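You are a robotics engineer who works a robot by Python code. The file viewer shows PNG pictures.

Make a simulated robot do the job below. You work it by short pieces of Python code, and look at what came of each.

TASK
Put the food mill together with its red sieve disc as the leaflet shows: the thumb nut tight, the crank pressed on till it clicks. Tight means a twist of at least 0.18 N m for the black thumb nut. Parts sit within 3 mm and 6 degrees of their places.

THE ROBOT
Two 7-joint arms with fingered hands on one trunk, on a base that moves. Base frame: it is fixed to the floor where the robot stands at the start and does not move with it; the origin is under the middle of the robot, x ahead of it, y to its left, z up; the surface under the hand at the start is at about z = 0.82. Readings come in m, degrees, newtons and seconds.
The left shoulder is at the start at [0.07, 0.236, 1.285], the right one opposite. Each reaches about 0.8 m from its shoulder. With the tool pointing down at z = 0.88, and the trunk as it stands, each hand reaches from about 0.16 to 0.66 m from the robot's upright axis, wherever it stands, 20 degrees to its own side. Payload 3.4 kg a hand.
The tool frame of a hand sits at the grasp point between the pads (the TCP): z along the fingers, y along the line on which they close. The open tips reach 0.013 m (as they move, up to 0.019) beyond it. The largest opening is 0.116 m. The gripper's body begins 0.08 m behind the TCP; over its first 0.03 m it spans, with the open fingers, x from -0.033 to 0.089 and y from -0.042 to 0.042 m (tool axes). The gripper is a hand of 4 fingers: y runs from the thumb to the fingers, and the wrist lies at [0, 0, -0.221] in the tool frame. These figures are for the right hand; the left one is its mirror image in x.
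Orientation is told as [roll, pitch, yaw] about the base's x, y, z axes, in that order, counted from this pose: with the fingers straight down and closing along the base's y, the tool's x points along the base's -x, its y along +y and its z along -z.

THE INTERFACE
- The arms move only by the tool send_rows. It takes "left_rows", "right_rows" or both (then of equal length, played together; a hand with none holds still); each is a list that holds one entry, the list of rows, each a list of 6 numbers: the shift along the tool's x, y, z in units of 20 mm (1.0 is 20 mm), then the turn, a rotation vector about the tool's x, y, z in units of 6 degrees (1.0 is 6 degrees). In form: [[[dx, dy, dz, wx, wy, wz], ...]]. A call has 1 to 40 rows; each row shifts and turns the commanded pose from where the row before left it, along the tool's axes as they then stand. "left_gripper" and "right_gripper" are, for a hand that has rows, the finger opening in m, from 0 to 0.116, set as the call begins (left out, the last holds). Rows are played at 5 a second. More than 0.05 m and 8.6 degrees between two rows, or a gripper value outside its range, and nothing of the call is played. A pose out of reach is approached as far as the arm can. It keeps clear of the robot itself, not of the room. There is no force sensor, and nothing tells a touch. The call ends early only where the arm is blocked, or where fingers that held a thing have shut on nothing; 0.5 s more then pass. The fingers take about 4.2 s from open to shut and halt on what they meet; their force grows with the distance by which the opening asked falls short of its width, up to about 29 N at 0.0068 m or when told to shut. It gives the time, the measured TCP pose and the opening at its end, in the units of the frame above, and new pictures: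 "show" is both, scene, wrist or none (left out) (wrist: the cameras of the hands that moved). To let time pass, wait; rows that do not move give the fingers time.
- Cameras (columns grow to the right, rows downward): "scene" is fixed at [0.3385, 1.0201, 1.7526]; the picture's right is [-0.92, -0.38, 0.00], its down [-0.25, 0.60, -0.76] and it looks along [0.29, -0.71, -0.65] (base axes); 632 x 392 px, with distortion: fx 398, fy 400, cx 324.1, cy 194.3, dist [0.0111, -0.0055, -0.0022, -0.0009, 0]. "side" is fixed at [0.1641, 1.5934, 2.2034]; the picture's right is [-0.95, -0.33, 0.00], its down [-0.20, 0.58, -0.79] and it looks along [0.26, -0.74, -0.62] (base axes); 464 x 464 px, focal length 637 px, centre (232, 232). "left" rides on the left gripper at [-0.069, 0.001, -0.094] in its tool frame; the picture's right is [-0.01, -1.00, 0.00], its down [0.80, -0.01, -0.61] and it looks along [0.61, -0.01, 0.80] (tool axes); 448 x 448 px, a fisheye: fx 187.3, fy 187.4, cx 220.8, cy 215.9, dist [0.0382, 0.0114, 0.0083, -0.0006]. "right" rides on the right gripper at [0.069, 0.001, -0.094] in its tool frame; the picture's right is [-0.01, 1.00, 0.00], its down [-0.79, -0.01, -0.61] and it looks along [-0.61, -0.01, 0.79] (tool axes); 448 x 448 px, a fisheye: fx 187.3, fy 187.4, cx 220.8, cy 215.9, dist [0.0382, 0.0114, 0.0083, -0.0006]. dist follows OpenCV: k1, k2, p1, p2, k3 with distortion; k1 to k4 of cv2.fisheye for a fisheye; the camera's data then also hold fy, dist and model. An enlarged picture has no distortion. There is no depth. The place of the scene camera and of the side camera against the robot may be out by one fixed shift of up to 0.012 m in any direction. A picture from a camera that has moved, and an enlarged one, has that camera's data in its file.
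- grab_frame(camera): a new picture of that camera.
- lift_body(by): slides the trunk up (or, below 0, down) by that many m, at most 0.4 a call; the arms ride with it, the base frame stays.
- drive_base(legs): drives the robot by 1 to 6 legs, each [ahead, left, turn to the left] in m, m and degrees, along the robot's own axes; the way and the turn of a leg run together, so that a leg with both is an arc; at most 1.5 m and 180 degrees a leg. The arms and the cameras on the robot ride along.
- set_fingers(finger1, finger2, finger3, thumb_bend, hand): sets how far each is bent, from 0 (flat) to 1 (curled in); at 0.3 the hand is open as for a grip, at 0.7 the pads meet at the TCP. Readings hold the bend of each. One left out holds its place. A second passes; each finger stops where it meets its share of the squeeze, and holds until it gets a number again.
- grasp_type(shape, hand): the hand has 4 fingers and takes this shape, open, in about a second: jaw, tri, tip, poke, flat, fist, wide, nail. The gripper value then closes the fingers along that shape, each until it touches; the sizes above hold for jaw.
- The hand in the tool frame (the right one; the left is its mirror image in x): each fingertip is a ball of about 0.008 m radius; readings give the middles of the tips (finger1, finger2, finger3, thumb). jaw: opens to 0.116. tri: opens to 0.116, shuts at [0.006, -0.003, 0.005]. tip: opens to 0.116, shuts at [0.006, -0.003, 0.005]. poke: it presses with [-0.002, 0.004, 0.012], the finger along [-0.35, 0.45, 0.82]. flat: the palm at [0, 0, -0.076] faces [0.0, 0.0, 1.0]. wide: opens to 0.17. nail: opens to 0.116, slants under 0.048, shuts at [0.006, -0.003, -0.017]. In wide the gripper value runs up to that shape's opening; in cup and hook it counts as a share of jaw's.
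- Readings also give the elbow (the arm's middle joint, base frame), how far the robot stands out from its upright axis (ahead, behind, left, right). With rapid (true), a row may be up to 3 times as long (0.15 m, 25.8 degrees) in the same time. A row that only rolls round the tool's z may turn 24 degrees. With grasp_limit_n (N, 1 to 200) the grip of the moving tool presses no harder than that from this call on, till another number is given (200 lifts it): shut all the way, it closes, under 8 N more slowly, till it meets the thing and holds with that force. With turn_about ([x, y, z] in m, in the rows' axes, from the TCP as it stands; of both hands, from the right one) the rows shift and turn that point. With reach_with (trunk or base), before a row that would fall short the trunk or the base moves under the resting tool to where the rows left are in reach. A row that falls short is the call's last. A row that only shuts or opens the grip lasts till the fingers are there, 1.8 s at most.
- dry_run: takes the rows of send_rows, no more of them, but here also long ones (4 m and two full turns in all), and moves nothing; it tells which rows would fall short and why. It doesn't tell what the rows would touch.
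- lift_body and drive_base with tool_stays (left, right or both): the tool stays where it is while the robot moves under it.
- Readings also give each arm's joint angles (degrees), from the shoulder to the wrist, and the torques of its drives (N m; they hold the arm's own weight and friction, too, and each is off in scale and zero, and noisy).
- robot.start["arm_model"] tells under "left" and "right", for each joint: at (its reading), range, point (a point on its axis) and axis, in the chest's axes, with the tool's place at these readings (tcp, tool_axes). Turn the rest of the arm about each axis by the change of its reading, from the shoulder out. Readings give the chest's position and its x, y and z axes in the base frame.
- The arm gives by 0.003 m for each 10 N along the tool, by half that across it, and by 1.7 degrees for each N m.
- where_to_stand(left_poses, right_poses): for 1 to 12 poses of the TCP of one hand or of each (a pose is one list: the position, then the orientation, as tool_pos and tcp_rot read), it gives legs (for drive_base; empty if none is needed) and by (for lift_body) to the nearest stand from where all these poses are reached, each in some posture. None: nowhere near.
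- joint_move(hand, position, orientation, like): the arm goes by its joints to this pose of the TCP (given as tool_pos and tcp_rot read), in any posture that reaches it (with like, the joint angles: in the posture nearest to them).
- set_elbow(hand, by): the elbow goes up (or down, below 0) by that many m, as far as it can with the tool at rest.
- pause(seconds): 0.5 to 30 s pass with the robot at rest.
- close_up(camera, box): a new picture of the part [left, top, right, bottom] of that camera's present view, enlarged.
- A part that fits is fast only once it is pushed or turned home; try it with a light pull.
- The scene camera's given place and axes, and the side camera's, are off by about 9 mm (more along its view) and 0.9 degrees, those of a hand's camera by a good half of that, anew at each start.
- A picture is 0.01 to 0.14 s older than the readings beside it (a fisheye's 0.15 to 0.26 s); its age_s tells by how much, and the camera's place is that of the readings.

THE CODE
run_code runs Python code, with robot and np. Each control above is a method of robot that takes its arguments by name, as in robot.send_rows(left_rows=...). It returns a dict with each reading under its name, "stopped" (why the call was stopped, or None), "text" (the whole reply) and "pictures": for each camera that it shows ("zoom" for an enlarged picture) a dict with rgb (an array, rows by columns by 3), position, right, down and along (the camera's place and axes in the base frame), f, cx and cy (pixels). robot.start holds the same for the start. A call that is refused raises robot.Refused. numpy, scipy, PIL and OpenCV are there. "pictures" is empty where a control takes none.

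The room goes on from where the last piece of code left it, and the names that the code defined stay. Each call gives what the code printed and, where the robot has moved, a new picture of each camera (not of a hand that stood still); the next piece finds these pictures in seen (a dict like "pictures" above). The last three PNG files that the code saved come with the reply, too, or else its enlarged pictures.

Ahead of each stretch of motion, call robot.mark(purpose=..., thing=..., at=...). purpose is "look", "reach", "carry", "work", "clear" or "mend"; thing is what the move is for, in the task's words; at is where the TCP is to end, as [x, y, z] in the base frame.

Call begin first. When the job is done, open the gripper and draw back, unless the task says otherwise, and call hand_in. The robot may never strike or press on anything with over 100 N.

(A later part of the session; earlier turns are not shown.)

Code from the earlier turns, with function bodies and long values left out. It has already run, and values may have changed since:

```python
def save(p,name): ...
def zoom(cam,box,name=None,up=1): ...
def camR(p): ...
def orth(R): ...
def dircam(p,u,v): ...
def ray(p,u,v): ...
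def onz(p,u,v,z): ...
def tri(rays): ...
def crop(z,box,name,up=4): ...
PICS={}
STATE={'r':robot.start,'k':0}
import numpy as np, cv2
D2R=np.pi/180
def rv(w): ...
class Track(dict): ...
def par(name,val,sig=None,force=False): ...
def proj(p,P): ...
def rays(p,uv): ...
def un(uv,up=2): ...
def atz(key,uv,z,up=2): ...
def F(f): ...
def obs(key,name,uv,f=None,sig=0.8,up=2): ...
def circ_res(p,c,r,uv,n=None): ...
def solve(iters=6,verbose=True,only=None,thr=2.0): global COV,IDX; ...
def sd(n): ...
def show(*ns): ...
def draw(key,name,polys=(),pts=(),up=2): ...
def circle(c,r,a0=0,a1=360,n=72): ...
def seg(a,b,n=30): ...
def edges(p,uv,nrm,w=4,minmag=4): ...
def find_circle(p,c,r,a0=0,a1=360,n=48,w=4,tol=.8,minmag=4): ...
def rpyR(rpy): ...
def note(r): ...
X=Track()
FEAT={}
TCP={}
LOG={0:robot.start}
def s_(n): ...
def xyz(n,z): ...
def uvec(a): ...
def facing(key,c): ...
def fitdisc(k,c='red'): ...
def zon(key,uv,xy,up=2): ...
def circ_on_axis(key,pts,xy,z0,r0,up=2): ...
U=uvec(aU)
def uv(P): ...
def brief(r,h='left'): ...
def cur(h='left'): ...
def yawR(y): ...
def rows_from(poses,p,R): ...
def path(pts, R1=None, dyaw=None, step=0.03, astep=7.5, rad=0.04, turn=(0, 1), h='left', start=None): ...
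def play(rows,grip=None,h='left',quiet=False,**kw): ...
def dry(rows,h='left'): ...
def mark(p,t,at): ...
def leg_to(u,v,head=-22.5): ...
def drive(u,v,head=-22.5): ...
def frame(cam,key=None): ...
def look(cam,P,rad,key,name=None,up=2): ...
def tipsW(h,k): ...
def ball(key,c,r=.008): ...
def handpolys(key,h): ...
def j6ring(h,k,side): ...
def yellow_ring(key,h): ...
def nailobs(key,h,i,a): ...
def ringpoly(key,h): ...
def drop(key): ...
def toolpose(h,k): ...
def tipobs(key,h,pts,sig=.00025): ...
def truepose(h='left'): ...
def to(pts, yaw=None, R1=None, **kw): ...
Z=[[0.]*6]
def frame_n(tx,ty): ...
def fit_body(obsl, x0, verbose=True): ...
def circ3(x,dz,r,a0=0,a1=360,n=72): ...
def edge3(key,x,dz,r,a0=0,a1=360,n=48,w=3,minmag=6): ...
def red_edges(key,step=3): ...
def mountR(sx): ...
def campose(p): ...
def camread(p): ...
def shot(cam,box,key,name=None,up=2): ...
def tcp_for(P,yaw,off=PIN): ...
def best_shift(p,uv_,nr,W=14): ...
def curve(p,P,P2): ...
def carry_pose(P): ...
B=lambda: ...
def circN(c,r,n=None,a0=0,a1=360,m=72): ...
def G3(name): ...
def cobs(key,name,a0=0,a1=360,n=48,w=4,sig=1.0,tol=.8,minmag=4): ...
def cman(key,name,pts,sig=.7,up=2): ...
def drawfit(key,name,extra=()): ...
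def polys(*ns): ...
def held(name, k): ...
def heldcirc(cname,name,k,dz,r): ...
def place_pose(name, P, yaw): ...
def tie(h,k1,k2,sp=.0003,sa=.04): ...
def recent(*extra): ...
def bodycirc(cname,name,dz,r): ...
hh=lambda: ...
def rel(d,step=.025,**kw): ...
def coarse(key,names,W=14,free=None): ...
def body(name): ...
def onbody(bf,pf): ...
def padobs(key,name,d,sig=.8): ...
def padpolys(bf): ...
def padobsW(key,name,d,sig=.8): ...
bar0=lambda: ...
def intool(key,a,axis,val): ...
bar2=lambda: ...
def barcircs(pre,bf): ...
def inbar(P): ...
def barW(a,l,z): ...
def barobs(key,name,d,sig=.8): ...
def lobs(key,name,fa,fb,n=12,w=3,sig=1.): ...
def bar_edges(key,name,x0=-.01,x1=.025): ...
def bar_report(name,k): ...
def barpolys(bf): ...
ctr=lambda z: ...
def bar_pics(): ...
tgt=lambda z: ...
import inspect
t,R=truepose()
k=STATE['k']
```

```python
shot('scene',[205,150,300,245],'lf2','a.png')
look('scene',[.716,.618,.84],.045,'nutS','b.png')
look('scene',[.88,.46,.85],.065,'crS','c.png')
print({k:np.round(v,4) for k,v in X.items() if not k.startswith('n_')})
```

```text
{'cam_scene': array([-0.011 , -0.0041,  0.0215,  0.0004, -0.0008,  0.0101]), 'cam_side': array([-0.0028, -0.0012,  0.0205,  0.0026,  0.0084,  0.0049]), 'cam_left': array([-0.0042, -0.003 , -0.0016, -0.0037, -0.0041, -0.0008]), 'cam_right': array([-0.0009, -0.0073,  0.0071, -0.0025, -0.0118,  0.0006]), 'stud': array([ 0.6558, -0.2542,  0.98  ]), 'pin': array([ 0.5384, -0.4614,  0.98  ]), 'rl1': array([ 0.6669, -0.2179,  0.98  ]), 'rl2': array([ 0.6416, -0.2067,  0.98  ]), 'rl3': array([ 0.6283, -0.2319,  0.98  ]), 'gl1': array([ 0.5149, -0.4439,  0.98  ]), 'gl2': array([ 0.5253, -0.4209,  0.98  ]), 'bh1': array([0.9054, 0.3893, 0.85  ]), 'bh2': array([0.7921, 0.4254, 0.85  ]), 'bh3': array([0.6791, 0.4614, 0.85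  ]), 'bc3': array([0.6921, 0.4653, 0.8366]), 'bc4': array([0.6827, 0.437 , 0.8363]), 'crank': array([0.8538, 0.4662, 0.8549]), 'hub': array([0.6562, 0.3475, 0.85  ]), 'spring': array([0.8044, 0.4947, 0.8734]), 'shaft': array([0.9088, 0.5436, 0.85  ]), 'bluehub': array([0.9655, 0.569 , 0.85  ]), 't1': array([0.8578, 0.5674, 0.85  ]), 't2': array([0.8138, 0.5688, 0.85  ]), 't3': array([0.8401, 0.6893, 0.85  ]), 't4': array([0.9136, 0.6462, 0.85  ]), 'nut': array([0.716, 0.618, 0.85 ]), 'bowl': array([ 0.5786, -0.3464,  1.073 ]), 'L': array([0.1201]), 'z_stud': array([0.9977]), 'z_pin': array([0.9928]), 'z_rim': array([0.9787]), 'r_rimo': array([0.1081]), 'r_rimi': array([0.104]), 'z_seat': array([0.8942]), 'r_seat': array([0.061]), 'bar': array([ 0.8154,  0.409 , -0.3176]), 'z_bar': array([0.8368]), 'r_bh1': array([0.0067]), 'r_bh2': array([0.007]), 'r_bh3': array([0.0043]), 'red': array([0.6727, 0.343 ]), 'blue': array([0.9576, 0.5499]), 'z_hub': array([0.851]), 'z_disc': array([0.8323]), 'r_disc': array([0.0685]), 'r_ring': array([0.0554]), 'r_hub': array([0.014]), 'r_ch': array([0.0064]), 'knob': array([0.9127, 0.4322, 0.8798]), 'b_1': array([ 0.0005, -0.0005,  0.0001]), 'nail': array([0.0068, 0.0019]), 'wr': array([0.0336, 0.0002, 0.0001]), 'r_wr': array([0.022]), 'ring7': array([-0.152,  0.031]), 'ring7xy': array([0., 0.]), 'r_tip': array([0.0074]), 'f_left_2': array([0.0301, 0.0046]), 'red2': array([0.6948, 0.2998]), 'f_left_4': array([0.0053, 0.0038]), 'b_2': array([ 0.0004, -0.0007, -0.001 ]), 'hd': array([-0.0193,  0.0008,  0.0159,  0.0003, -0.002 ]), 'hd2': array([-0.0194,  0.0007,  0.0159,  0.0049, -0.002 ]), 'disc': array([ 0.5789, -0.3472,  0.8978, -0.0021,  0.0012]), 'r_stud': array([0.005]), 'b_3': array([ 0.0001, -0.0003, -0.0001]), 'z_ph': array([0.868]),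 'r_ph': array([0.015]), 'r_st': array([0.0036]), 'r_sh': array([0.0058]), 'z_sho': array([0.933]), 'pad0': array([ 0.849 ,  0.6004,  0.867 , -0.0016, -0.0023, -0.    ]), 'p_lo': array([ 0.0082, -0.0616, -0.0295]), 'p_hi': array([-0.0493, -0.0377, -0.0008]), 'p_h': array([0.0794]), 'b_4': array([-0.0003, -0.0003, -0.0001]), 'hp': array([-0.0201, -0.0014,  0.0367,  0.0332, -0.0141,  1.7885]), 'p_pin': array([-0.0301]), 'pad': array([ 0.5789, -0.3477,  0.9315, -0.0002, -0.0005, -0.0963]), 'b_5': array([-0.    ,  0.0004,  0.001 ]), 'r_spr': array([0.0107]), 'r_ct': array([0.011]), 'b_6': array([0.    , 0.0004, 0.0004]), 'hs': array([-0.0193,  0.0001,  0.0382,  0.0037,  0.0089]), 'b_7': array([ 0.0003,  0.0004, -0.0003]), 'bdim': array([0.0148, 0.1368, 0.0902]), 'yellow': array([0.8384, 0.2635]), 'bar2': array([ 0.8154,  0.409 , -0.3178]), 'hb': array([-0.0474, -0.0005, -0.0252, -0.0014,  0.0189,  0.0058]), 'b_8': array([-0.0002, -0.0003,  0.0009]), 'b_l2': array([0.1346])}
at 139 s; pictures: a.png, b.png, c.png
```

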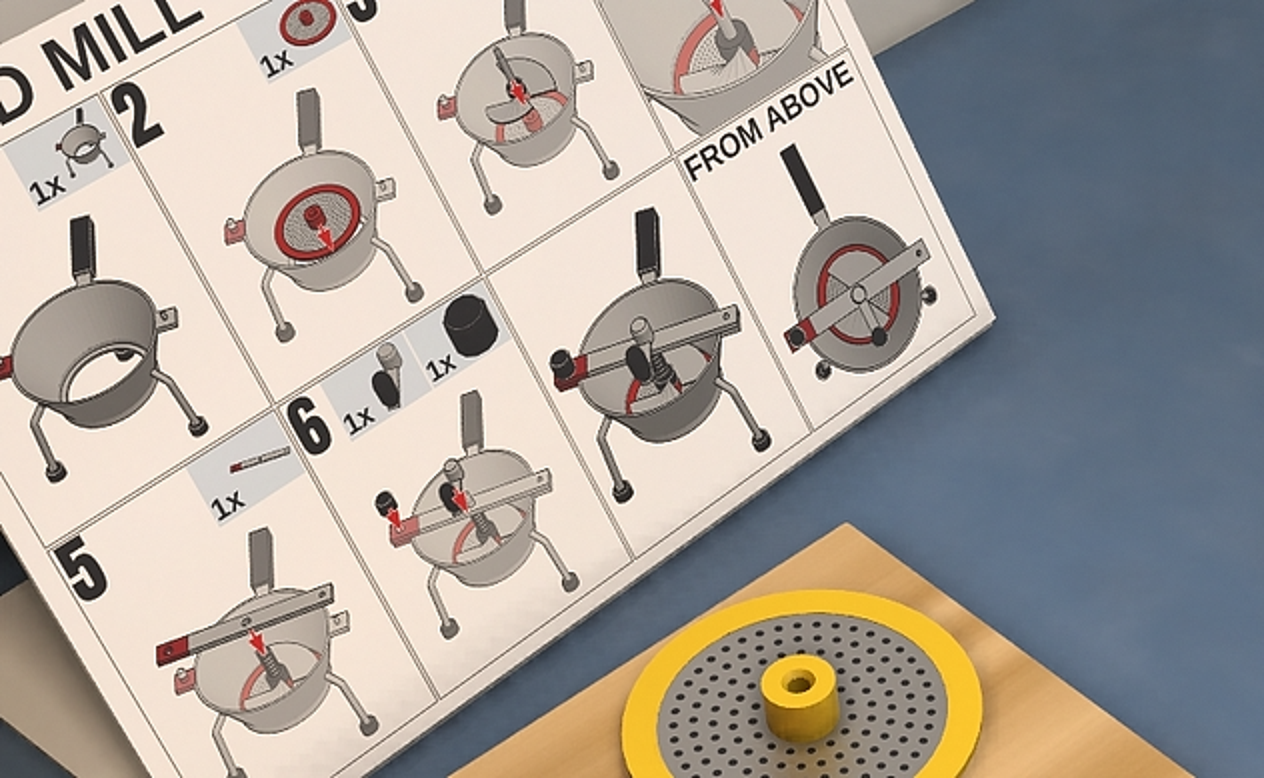

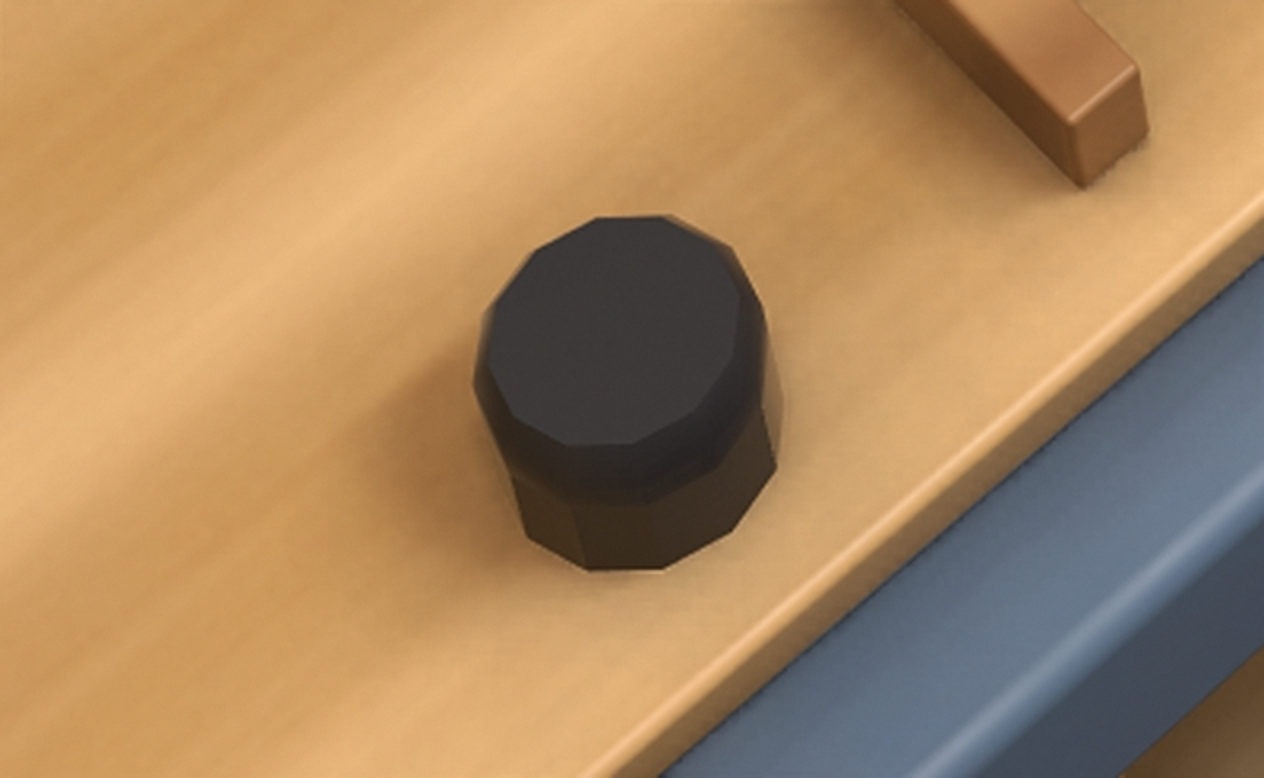

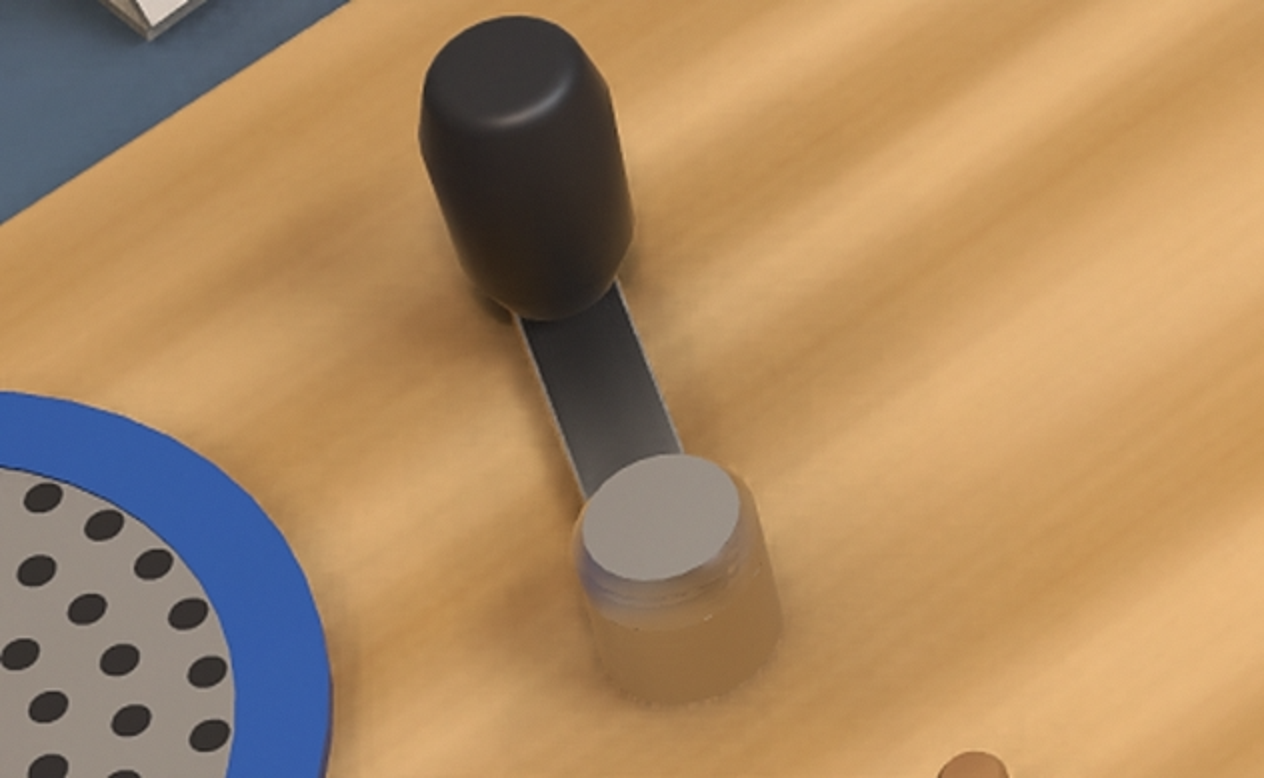

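```python
top=[(597,218),(660,217),(715,245),(741,295),(737,357),(697,412),(634,444),(566,445),(513,416),(487,363),(493,303),(535,251)]
bot=[(777,467),(731,531),(662,568),(587,569),(527,537)]
T=np.array([np.ravel(atz('nutS',p,.850)) for p in top]); c=T.mean(0)
print(c, np.round(np.linalg.norm(T-c,axis=1),4), np.round(np.degrees(np.arctan2(*(T-c)[:,[1,0]].T)),1))
B=np.array([np.ravel(atz('nutS',p,.829)) for p in bot]); print(np.round(np.linalg.norm((B-c)[:,:2],axis=1),4), np.round(np.degrees(np.arctan2(*(B-c)[:,[1,0]].T)),1))
look('side',[.716,.618,.84],.045,'nutD','b.png')
print(STATE.keys()); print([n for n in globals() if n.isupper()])
print(STATE['r']['text'])
```

```text
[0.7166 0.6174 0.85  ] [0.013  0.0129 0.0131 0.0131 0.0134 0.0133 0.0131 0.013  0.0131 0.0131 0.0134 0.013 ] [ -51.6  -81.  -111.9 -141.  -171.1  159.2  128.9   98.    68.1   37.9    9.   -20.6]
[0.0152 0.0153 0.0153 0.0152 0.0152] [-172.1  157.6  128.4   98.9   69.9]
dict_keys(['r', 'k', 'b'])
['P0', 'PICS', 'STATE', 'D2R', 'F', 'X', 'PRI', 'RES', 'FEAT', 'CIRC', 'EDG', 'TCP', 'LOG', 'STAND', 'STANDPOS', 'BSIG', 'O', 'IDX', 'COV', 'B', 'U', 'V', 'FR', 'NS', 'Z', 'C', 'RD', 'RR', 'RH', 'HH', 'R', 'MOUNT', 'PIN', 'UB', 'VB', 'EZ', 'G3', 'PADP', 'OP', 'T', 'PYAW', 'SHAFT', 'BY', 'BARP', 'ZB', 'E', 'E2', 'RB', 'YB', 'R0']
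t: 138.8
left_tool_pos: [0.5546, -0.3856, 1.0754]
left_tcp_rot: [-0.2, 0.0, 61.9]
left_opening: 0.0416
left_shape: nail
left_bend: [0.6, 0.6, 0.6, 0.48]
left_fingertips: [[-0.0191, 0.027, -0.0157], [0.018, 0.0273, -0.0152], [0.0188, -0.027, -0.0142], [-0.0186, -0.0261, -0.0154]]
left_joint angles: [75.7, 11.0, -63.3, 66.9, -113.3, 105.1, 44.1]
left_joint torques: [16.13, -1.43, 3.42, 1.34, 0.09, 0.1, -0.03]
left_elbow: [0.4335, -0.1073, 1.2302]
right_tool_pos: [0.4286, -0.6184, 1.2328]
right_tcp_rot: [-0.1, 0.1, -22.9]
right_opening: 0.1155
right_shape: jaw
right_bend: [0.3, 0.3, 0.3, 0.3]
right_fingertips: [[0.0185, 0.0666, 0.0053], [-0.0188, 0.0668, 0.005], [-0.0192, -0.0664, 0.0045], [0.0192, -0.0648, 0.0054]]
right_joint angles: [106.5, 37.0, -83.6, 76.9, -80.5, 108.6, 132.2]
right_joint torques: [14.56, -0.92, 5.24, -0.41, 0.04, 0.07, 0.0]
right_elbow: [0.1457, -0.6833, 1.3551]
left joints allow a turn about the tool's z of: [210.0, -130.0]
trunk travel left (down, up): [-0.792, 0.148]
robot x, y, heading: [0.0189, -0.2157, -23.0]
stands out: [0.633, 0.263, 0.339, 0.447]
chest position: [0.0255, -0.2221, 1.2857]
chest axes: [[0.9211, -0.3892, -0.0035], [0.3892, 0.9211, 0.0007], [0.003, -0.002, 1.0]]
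at 139 s; pictures: b.png
```

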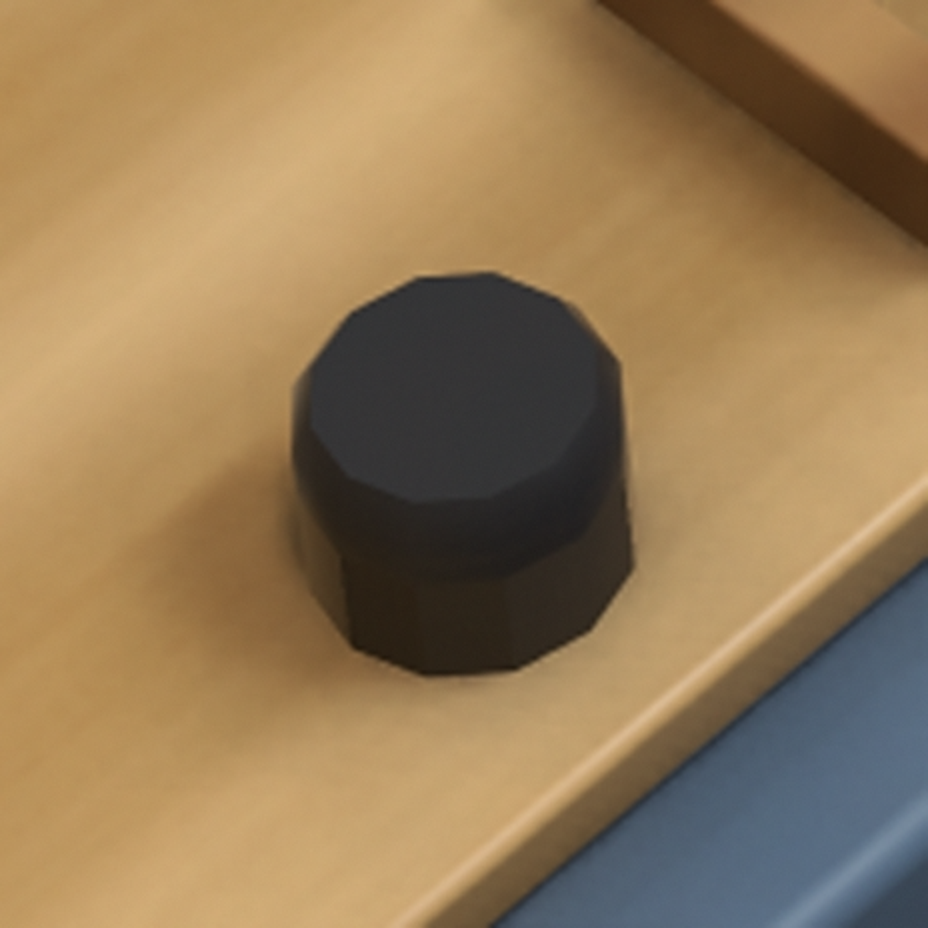

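```python
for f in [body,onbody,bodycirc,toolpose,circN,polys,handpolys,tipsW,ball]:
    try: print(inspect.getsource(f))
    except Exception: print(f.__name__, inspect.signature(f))
print(body('pad')); print(held('hp',30) if 30 in TCP or True else '')
print(type(LOG),len(LOG))
for i,r in enumerate(LOG):
    try: print(i,r['t'],r['left_shape'],r['left_opening'],r['left_fingertips'],r['left_joint torques'][4:])
    except Exception as e: print(i,type(r),e); break
```

```text
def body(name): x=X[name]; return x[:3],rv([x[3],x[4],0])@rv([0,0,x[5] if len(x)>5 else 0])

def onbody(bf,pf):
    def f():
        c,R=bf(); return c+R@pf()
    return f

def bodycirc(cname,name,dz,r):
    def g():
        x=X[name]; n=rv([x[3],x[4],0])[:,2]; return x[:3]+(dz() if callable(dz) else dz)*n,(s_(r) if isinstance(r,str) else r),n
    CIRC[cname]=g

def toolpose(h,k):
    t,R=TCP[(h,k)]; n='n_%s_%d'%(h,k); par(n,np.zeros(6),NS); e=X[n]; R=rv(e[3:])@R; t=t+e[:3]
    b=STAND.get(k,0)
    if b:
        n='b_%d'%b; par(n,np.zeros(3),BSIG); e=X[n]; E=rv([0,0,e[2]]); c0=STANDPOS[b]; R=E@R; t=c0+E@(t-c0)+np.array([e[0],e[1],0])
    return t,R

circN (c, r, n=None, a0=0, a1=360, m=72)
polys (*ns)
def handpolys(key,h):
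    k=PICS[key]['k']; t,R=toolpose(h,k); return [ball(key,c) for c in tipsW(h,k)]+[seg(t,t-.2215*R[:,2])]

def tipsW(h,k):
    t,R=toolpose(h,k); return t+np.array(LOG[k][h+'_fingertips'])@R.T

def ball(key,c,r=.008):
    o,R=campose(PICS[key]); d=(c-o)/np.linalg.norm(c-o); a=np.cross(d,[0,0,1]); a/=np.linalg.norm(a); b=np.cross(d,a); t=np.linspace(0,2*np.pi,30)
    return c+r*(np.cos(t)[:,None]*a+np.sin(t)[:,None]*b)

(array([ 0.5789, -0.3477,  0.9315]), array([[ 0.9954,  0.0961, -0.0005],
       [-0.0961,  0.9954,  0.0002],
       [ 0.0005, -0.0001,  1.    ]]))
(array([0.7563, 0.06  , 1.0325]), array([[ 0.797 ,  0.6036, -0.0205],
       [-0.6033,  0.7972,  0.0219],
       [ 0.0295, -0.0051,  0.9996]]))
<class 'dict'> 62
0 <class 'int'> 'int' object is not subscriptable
at 139 s; pictures: none, as the robot has not moved
```

```python
for i,r in LOG.items():
    print(i,r['t'],r['left_shape'],r['left_opening'],r['left_fingertips'],r['left_joint torques'][4:])
# nut body: origin at top centre, x axis through a corner
par('nut0',[.7166,.6174,.850,0,0,8.7*D2R],[.01,.01,.01,.002,.002,.1]); par('nd',[.0131,.0157,.0205],[.002,.002,.003])
def NV(i,lev):
    def f():
        a=i*np.pi/6; rt,rb,h=X['nd']; r,z=((rt,0),(rb,-h))[lev]; return np.array([r*np.cos(a),r*np.sin(a),z])
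    return f
def nutobs(key,bf,pts,lev,sig=.8):
    out=[]
    for p in pts:
        o,d=rays(PICS[key],un(p)); d=d[0]/np.linalg.norm(d[0])
        e=[np.linalg.norm(np.cross(onbody(bf,NV(i,lev))()-o,d)) for i in range(12)]; i=int(np.argmin(e)); out.append((i,round(e[i]*1e3,1)))
        obs(key,'nv%d_%d'%(lev,i),p,onbody(bf,NV(i,lev)),sig)
    return out
def nutpolys(bf):
    return [np.array([onbody(bf,NV(i,l))() for i in range(13)]) for l in (0,1)]+[np.array([onbody(bf,NV(i,1))(),onbody(bf,NV(i,1))()+bf()[1][:,2]*(X['nd'][2]-.003)]) for i in range(12)]
b0=lambda:body('nut0')
print(nutobs('nutS',b0,top,0),nutobs('nutS',b0,bot,1))
print(nutobs('nutD',b0,[(418,278),(494,272),(560,299),(596,348),(593,409),(553,464),(486,499),(410,503),(346,476),(311,424),(314,366),(352,313)],0),nutobs('nutD',b0,[(353,647),(426,675),(516,671),(591,631),(636,566)],1))
solve(5,True,only=['nut0','nd']); print(X['nut0'],X['nd'])
draw('nutS','a.png',nutpolys(b0)); draw('nutD','b.png',nutpolys(b0))
```

```text
]
14 32.9 tip 0.0423 [[-0.0188, 0.0289, 0.0044], [0.0188, 0.0292, 0.0051], [0.0186, -0.0294, 0.0053], [-0.0188, -0.0292, 0.0054]] [-0.02, 0.09, -0.06]
15 36.4 tip 0.0423 [[-0.0188, 0.0289, 0.0044], [0.0188, 0.0292, 0.0051], [0.0186, -0.0294, 0.0053], [-0.0188, -0.0292, 0.0054]] [0.0, 0.01, -0.05]
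16 40.4 tip 0.0423 [[-0.0188, 0.0289, 0.0044], [0.0188, 0.0292, 0.0051], [0.0186, -0.0294, 0.0053], [-0.0188, -0.0292, 0.0054]] [-0.05, 0.08, 0.02]
17 42.0 tip 0.0295 [[-0.0185, 0.0229, 0.0044], [0.0197, 0.0228, 0.0046], [0.0187, -0.0233, 0.0047], [-0.0185, -0.0227, 0.005]] [-0.02, -0.03, 0.02]
18 43.8 tip 0.0068 [[-0.0181, 0.0101, 0.0048], [0.019, 0.0055, 0.004], [0.019, -0.0055, 0.0046], [-0.0189, -0.0118, 0.0034]] [-0.01, -0.01, -0.04]
19 45.6 tip 0.0068 [[-0.0181, 0.0101, 0.0048], [0.019, 0.0055, 0.004], [0.019, -0.0055, 0.0046], [-0.0189, -0.0118, 0.0034]] [0.03, 0.1, -0.05]
20 50.4 tip 0.0068 [[-0.0181, 0.0101, 0.0048], [0.019, 0.0055, 0.004], [0.019, -0.0055, 0.0046], [-0.0189, -0.0118, 0.0034]] [0.05, 0.1, -0.04]
21 54.2 tip 0.0068 [[-0.0181, 0.0101, 0.0048], [0.019, 0.0055, 0.004], [0.019, -0.0055, 0.0046], [-0.0189, -0.0118, 0.0034]] [0.04, 0.08, -0.02]
22 56.1 tip 0.0068 [[-0.0181, 0.0101, 0.0048], [0.019, 0.0055, 0.004], [0.019, -0.0055, 0.0046], [-0.0189, -0.0118, 0.0034]] [-0.02, 0.02, 0.05]
23 57.7 tip 0.0068 [[-0.0181, 0.0101, 0.0048], [0.019, 0.0055, 0.004], [0.019, -0.0055, 0.0046], [-0.0189, -0.0118, 0.0034]] [0.03, 0.0, -0.03]
24 59.1 tip 0.0407 [[-0.0187, 0.0282, 0.0043], [0.0185, 0.0277, 0.0052], [0.018, -0.0272, 0.0062], [-0.0184, -0.0281, 0.0039]] [0.04, 0.04, -0.02]
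25 60.6 tip 0.0407 [[-0.0187, 0.0282, 0.0043], [0.0185, 0.0277, 0.0052], [0.019, -0.0268, 0.0055], [-0.0184, -0.0281, 0.0039]] [0.12, 0.1, -0.06]
26 63.8 tip 0.0407 [[-0.0187, 0.0282, 0.0043], [0.0185, 0.0277, 0.0052], [0.019, -0.0268, 0.0055], [-0.0184, -0.0281, 0.0039]] [0.04, -0.01, -0.01]
27 68.3 tip 0.0366 [[-0.019, 0.0254, 0.0044], [0.0191, 0.0259, 0.0049], [0.0194, -0.0255, 0.004], [-0.019, -0.026, 0.0039]] [-0.04, 0.0, 0.03]
28 69.9 tip 0.0366 [[-0.019, 0.0254, 0.0044], [0.0191, 0.0259, 0.0049], [0.0194, -0.0255, 0.004], [-0.019, -0.026, 0.0039]] [0.02, 0.04, -0.05]
29 72.4 tip 0.0104 [[-0.0195, 0.0164, 0.0045], [0.0191, 0.0046, 0.0037], [0.0194, -0.0073, 0.0037], [-0.0199, -0.0157, 0.0036]] [0.02, -0.02, -0.02]
30 78.0 tip 0.0104 [[-0.0195, 0.0164, 0.0045], [0.0191, 0.0046, 0.0037], [0.0189, -0.0072, 0.0044], [-0.0199, -0.0157, 0.0036]] [0.05, 0.05, 0.01]
31 81.3 tip 0.0104 [[-0.0195, 0.0164, 0.0045], [0.0191, 0.0046, 0.0037], [0.0189, -0.0072, 0.0044], [-0.0199, -0.0157, 0.0036]] [0.02, 0.03, -0.01]
32 84.1 tip 0.0104 [[-0.0195, 0.0164, 0.0045], [0.0191, 0.0046, 0.0037], [0.0189, -0.0072, 0.0044], [-0.0199, -0.0157, 0.0036]] [0.01, -0.05, -0.05]
33 85.3 tip 0.0397 [[-0.019, 0.0283, 0.005], [0.0184, 0.0284, 0.0043], [0.0195, -0.0278, 0.0043], [-0.0188, -0.0283, 0.0048]] [0.04, 0.04, -0.01]
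34 86.8 tip 0.04 [[-0.019, 0.0283, 0.005], [0.0184, 0.0284, 0.0043], [0.0195, -0.0278, 0.0043], [-0.0188, -0.0283, 0.0048]] [0.09, 0.09, -0.07]
35 87.7 jaw 0.1158 [[-0.0184, 0.0653, 0.0061], [0.019, 0.0651, 0.005], [0.0189, -0.0643, 0.0052], [-0.0188, -0.0651, 0.0046]] [0.01, 0.03, -0.01]
36 90.9 jaw 0.1158 [[-0.0188, 0.0665, 0.0047], [0.0191, 0.0665, 0.0049], [0.0191, -0.0652, 0.0051], [-0.0193, -0.0663, 0.0056]] [0.03, 0.01, -0.01]
37 95.0 jaw 0.042 [[-0.0186, 0.028, 0.0042], [0.0191, 0.0287, 0.0043], [0.0188, -0.0293, 0.0052], [-0.0187, -0.029, 0.0048]] [0.0, 0.02, 0.02]
38 96.7 jaw 0.0419 [[-0.0186, 0.028, 0.0042], [0.0191, 0.0287, 0.0043], [0.0188, -0.0293, 0.0052], [-0.0187, -0.029, 0.0048]] [0.23, 0.07, -0.06]
39 98.5 jaw 0.0224 [[-0.0192, 0.0157, 0.0021], [0.0186, 0.0146, 0.0013], [0.0195, -0.0117, 0.0016], [-0.0193, -0.0116, 0.0021]] [0.5, -0.18, 0.04]
40 99.7 jaw 0.0426 [[-0.0186, 0.0293, 0.0045], [0.0184, 0.0291, 0.0042], [0.0189, -0.0285, 0.0052], [-0.0185, -0.0295, 0.0055]] [0.11, 0.06, 0.01]
41 100.6 nail 0.1155 [[-0.0192, 0.0653, 0.0048], [0.0186, 0.0657, 0.0049], [0.0187, -0.0639, 0.0053], [-0.0186, -0.0642, 0.0053]] [0.02, -0.01, 0.01]
42 102.5 nail 0.0388 [[-0.0195, 0.025, -0.0165], [0.0194, 0.0255, -0.0161], [0.0191, -0.0252, -0.0166], [-0.019, -0.0259, -0.016]] [0.05, -0.03, -0.02]
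43 104.2 nail 0.0431 [[-0.0185, 0.027, -0.0148], [0.0187, 0.0278, -0.0151], [0.0196, -0.0271, -0.0148], [-0.019, -0.0269, -0.0141]] [0.23, 0.07, 0.0]
44 105.5 nail 0.0272 [[-0.0193, 0.0209, -0.0177], [0.0186, 0.0216, -0.0178], [0.019, -0.0211, -0.0176], [-0.0187, -0.0216, -0.0182]] [0.1, 0.09, -0.04]
45 106.7 nail 0.0126 [[-0.0189, 0.0146, -0.0184], [0.0186, 0.0135, -0.0169], [0.0193, -0.0147, -0.0169], [-0.0188, -0.0142, -0.0178]] [0.13, 0.06, -0.03]
46 108.8 nail 0.0433 [[-0.0197, 0.0266, -0.0153], [0.0185, 0.0273, -0.0147], [0.019, -0.0273, -0.0154], [-0.0193, -0.0275, -0.015]] [0.33, 0.02, -0.01]
47 111.0 nail 0.027 [[-0.0188, 0.0212, -0.0181], [0.019, 0.0212, -0.0178], [0.0192, -0.0196, -0.0178], [-0.0185, -0.0206, -0.0178]] [0.09, 0.13, -0.03]
48 114.2 nail 0.0266 [[-0.0188, 0.0212, -0.0181], [0.019, 0.0212, -0.0178], [0.0192, -0.0196, -0.0178], [-0.0185, -0.0206, -0.0178]] [0.21, 0.23, -0.04]
49 115.8 nail 0.0266 [[-0.0188, 0.0212, -0.0181], [0.019, 0.0212, -0.0178], [0.0192, -0.0196, -0.0178], [-0.0185, -0.0206, -0.0178]] [0.16, 0.14, -0.05]
50 117.1 nail 0.0345 [[-0.0193, 0.0258, -0.0171], [0.0196, 0.0247, -0.0172], [0.0188, -0.0246, -0.0172], [-0.0191, -0.0249, -0.0172]] [0.13, 0.06, -0.05]
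51 117.9 nail 0.0345 [[-0.0193, 0.0258, -0.0171], [0.0196, 0.0247, -0.0172], [0.0188, -0.0246, -0.0172], [-0.0191, -0.0249, -0.0172]] [-0.02, -0.07, 0.03]
52 119.7 nail 0.0264 [[-0.019, 0.0198, -0.0178], [0.0186, 0.0198, -0.0183], [0.0192, -0.0205, -0.0192], [-0.0191, -0.0197, -0.0188]] [0.01, -0.04, -0.03]
53 120.8 nail 0.0264 [[-0.019, 0.0198, -0.0178], [0.0186, 0.0198, -0.0183], [0.0192, -0.0205, -0.0192], [-0.0191, -0.0197, -0.0188]] [0.11, 0.03, -0.06]
54 126.8 nail 0.0263 [[-0.019, 0.0198, -0.0178], [0.0196, 0.0205, -0.0191], [0.0192, -0.0205, -0.0192], [-0.0185, -0.0202, -0.0179]] [0.02, 0.06, -0.05]
55 130.2 nail 0.0263 [[-0.019, 0.0198, -0.0178], [0.0196, 0.0205, -0.0191], [0.0192, -0.0205, -0.0192], [-0.0185, -0.0202, -0.0179]] [-0.01, 0.06, 0.0]
56 131.8 nail 0.0263 [[-0.019, 0.0198, -0.0178], [0.0196, 0.0205, -0.0191], [0.0192, -0.0205, -0.0192], [-0.0185, -0.0202, -0.0179]] [-0.07, 0.0, 0.01]
57 133.1 nail 0.0263 [[-0.019, 0.0198, -0.0178], [0.0196, 0.0205, -0.0191], [0.0192, -0.0205, -0.0192], [-0.0185, -0.0202, -0.0179]] [-0.08, 0.01, 0.0]
58 134.4 nail 0.0263 [[-0.019, 0.0198, -0.0178], [0.0196, 0.0205, -0.0191], [0.0192, -0.0205, -0.0192], [-0.0185, -0.0202, -0.0179]] [-0.06, 0.0, 0.0]
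59 135.6 nail 0.0264 [[-0.0191, 0.02, -0.0187], [0.0196, 0.0205, -0.0191], [0.0192, -0.0205, -0.0192], [-0.0189, -0.0208, -0.0179]] [0.28, 0.01, 0.01]
60 136.9 nail 0.042 [[-0.0191, 0.027, -0.0157], [0.018, 0.0273, -0.0152], [0.0188, -0.027, -0.0142], [-0.0186, -0.0261, -0.0154]] [0.01, 0.04, 0.02]
61 138.8 nail 0.0416 [[-0.0191, 0.027, -0.0157], [0.018, 0.0273, -0.0152], [0.0188, -0.027, -0.0142], [-0.0186, -0.0261, -0.0154]] [0.09, 0.1, -0.03]
[(10, np.float64(0.1)), (9, np.float64(0.2)), (8, np.float64(0.1)), (7, np.float64(0.1)), (6, np.float64(0.3)), (5, np.float64(0.2)), (4, np.float64(0.1)), (3, np.float64(0.2)), (2, np.float64(0.2)), (1, np.float64(0.2)), (0, np.float64(0.3)), (11, np.float64(0.1))] [(6, np.float64(0.5)), (5, np.float64(0.5)), (4, np.float64(0.1)), (3, np.float64(0.3)), (2, np.float64(0.6))]
[(10, np.float64(0.2)), (9, np.float64(0.2)), (8, np.float64(0.3)), (7, np.float64(0.2)), (6, np.float64(0.3)), (5, np.float64(0.4)), (4, np.float64(0.4)), (3, np.float64(0.3)), (2, np.float64(0.1)), (1, np.float64(0.3)), (0, np.float64(0.3)), (11, np.float64(0.2))] [(2, np.float64(0.9)), (3, np.float64(0.3)), (4, np.float64(0.4)), (5, np.float64(0.6)), (6, np.float64(0.8))]
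chi2 695.2 n 5034 big: []
[ 0.7167  0.6172  0.8497 -0.0007  0.0016  0.1443] [0.0131 0.0151 0.0216]
at 139 s; pictures: a.png, b.png
```

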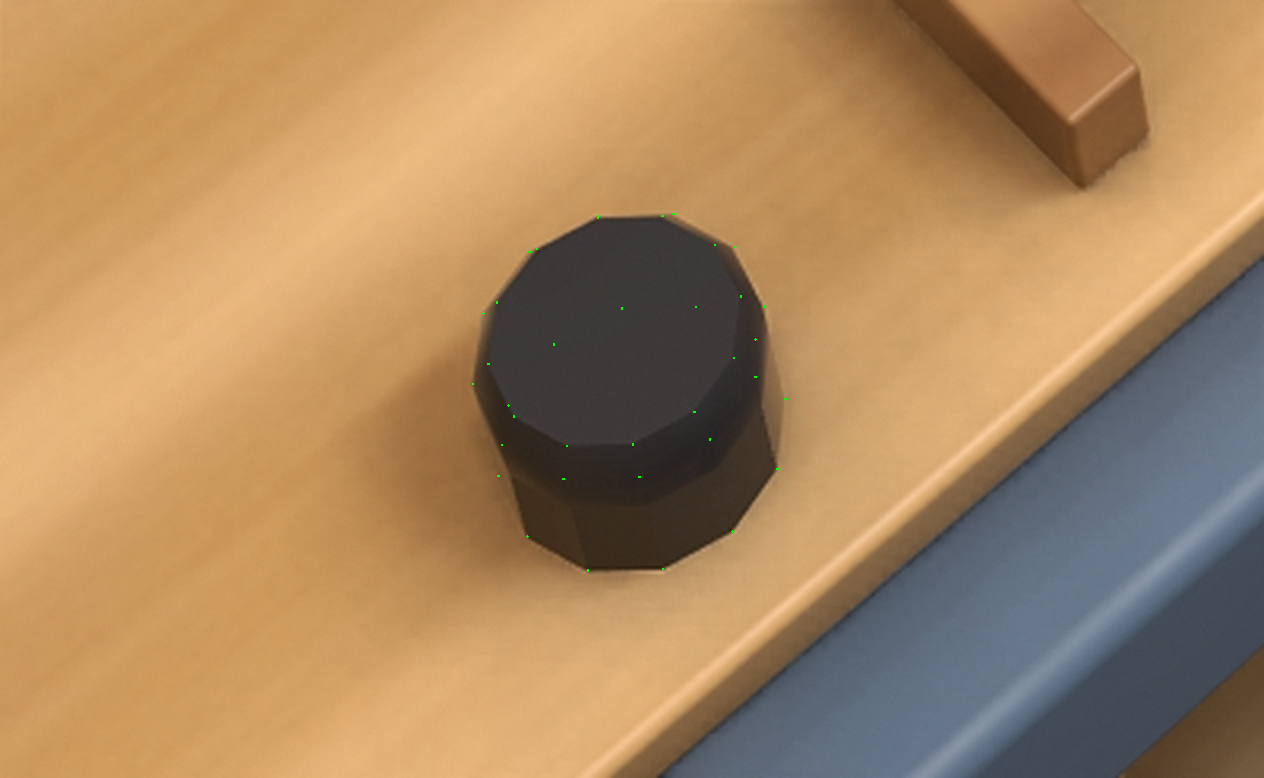

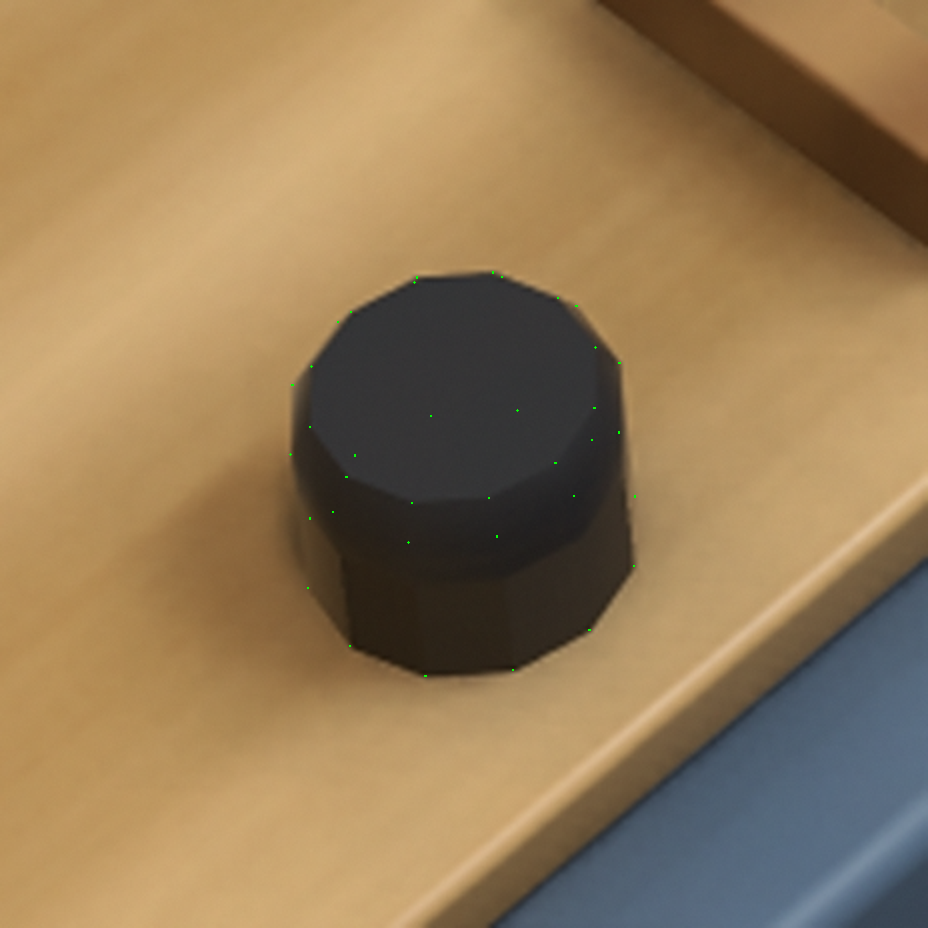

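```python
NY=173.3
c=X['nut0'][:3].copy()
G=tcp_for([c[0],c[1],.8425],NY); print(G)
mark('reach','thumb nut',G)
r=note(robot.grasp_type(shape='jaw',hand='left'))
r=drive(.28,.105)
t,R=cur()
rows=path([G+[0,0,.13]-.04*U,G+[0,0,.05]],yawR(NY),step=.032,rad=.07,turn=(0,.9))
print(len(rows)); print(dry(rows))
```

```text
[0.7356 0.615  0.8475]
leg [0.001 0.472 0.   ] uv [0.2722 0.1093]
t 142.7 stop None pos [0.7364 0.039  1.0762] rot [0.0, 0.1, 61.8] open 0.1154 base [0.2052, 0.2096, -22.9] chest z 1.2845
  q [75.7, 11.0, -63.2, 66.7, -113.2, 105.0, 44.0] tau [15.53, -0.54, 3.31, 1.53, -0.01, 0.1, 0.0] elbow [0.6199, 0.322, 1.2312]
  tips [[-0.0187, 0.0666, 0.005], [0.0183, 0.0664, 0.0047], [0.0188, -0.0663, 0.0055], [-0.018, -0.0668, 0.0049]] [0.3, 0.3, 0.3, 0.3]
24
24 rows: every row is in reach
left fingertips at the last pose, as now bent (base frame): [[0.711, 0.554, 0.89], [0.749, 0.549, 0.89], [0.764, 0.68, 0.89], [0.728, 0.684, 0.891]]
None
at 143 s; pictures: scene, right, left, side
```

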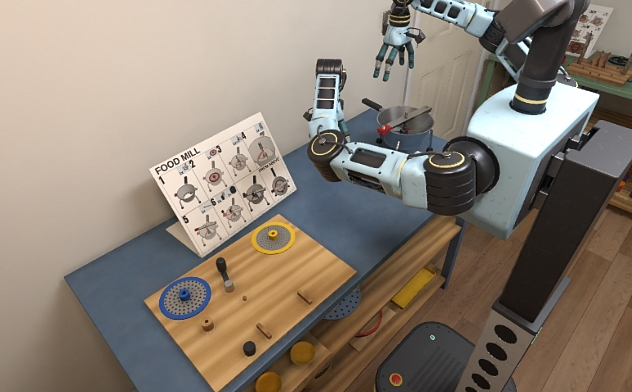

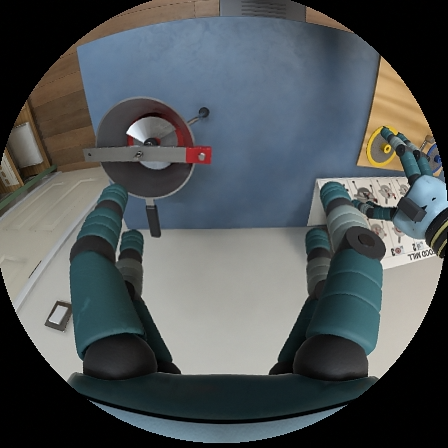

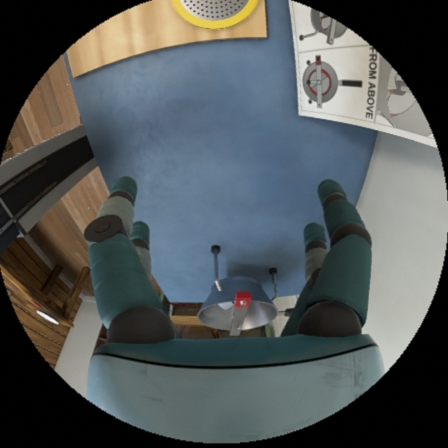

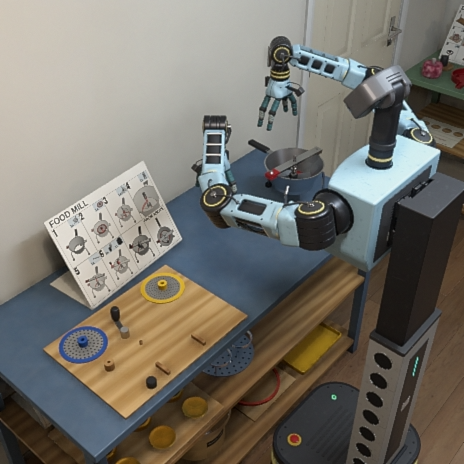

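```python
G=tcp_for([c[0],c[1],.840],NY)
rows=path([G+[0,0,.13]-.04*U,G+[0,0,.04]],yawR(NY),step=.032,rad=.07,turn=(0,.9))
r=play(rows,grip=.042)
k=STATE['k']
look('left',c-[0,0,.008],.04,'l%d'%k); look('scene',c+[0,0,.015],.06,'sc%d'%k)
draw('l%d'%k,'a.png',nutpolys(b0)+handpolys('l%d'%k,'left')); draw('sc%d'%k,'b.png',nutpolys(b0)+handpolys('sc%d'%k,'left'))
```

```text
t 148.8 stop None pos [0.7374 0.6172 0.882 ] rot [0.2, -0.1, 173.1] open 0.041 base [0.2052, 0.2096, -22.9] chest z 1.2834
  q [36.6, 92.2, -72.1, 83.5, -83.0, 55.0, 95.6] tau [4.58, 10.76, 3.26, -1.68, 0.02, -0.03, 0.04] elbow [0.4853, 0.6435, 1.2761]
  tips [[-0.0185, 0.0289, 0.0046], [0.0189, 0.0289, 0.0052], [0.0194, -0.0289, 0.0055], [-0.0183, -0.0289, 0.0046]] [0.56, 0.55, 0.56, 0.56]
at 149 s; pictures: scene, right, left, side, a.png, b.png
```

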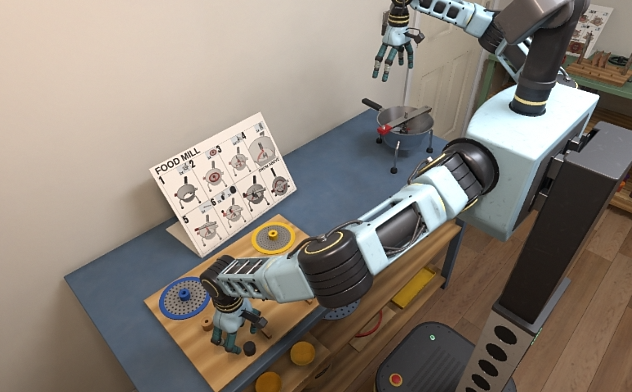

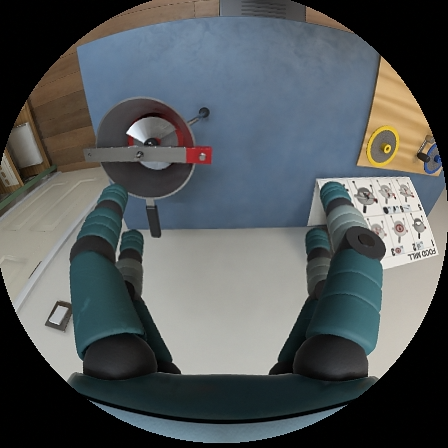

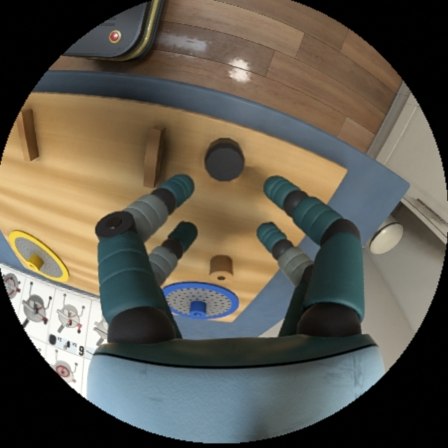

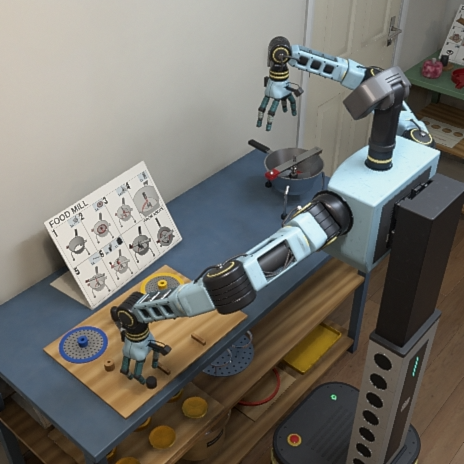

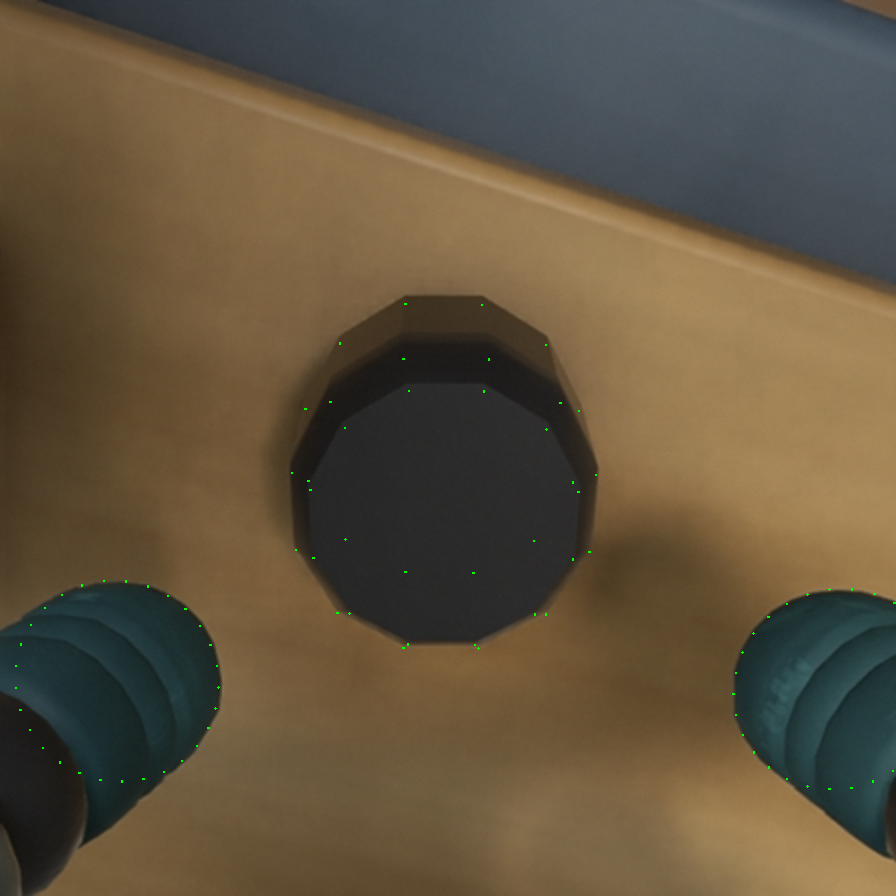

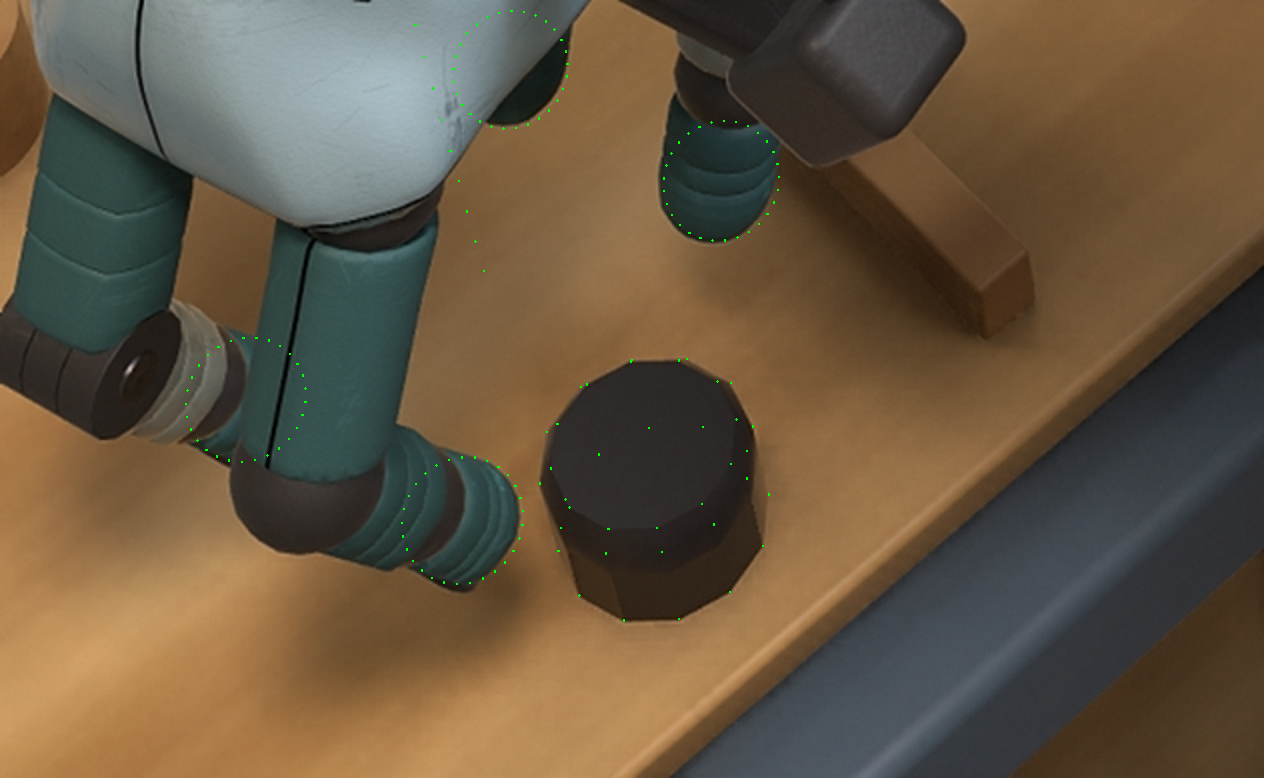

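```python
key='l%d'%k
print(nutobs(key,b0,[(409,383),(484,384),(547,421),(580,485),(576,554),(536,612),(476,643),(406,643),(346,611),(311,553),(309,483),(343,421)],0),nutobs(key,b0,[(338,336),(405,296),(483,296),(548,337)],1))
solve(4,True,only=recent('b_%d'%STATE['b'],'nd'))
t,R=truepose(); print(t,R.T@(c-t),X['nd'])
r=play(to([G+[0,0,.02],G],yaw=NY,step=.012,rad=.01))
k=STATE['k']
look('left',c-[0,0,.008],.04,'l%d'%k); look('scene',c+[0,0,.0],.06,'sc%d'%k)
draw('l%d'%k,'a.png',nutpolys(b0)+handpolys('l%d'%k,'left')); draw('sc%d'%k,'b.png',nutpolys(b0)+handpolys('sc%d'%k,'left'))
```

```text
[(6, np.float64(0.7)), (5, np.float64(0.6)), (4, np.float64(0.7)), (3, np.float64(0.6)), (2, np.float64(0.6)), (1, np.float64(0.3)), (0, np.float64(0.2)), (11, np.float64(0.3)), (10, np.float64(0.4)), (9, np.float64(0.5)), (8, np.float64(0.7)), (7, np.float64(0.6))] [(7, np.float64(0.8)), (6, np.float64(0.8)), (5, np.float64(0.8)), (4, np.float64(0.8))]
chi2 704.5 n 5072 big: []
[0.7386 0.6171 0.8802] [-0.0217  0.0024  0.0306] [0.0131 0.0151 0.0216]
t 150.0 stop None pos [0.7343 0.6137 0.8474] rot [0.3, -0.1, 173.1] open 0.041 base [0.2052, 0.2097, -22.9] chest z 1.2834
  q [34.4, 87.9, -73.6, 79.7, -83.5, 51.1, 95.4] tau [4.89, 10.06, 3.2, -2.06, -0.03, -0.02, 0.03] elbow [0.4925, 0.6388, 1.2576]
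  tips [[-0.0185, 0.0289, 0.0046], [0.0189, 0.0289, 0.0052], [0.0194, -0.0289, 0.0055], [-0.0183, -0.0289, 0.0046]] [0.56, 0.55, 0.56, 0.56]
at 150 s; pictures: scene, left, side, a.png, b.png
```

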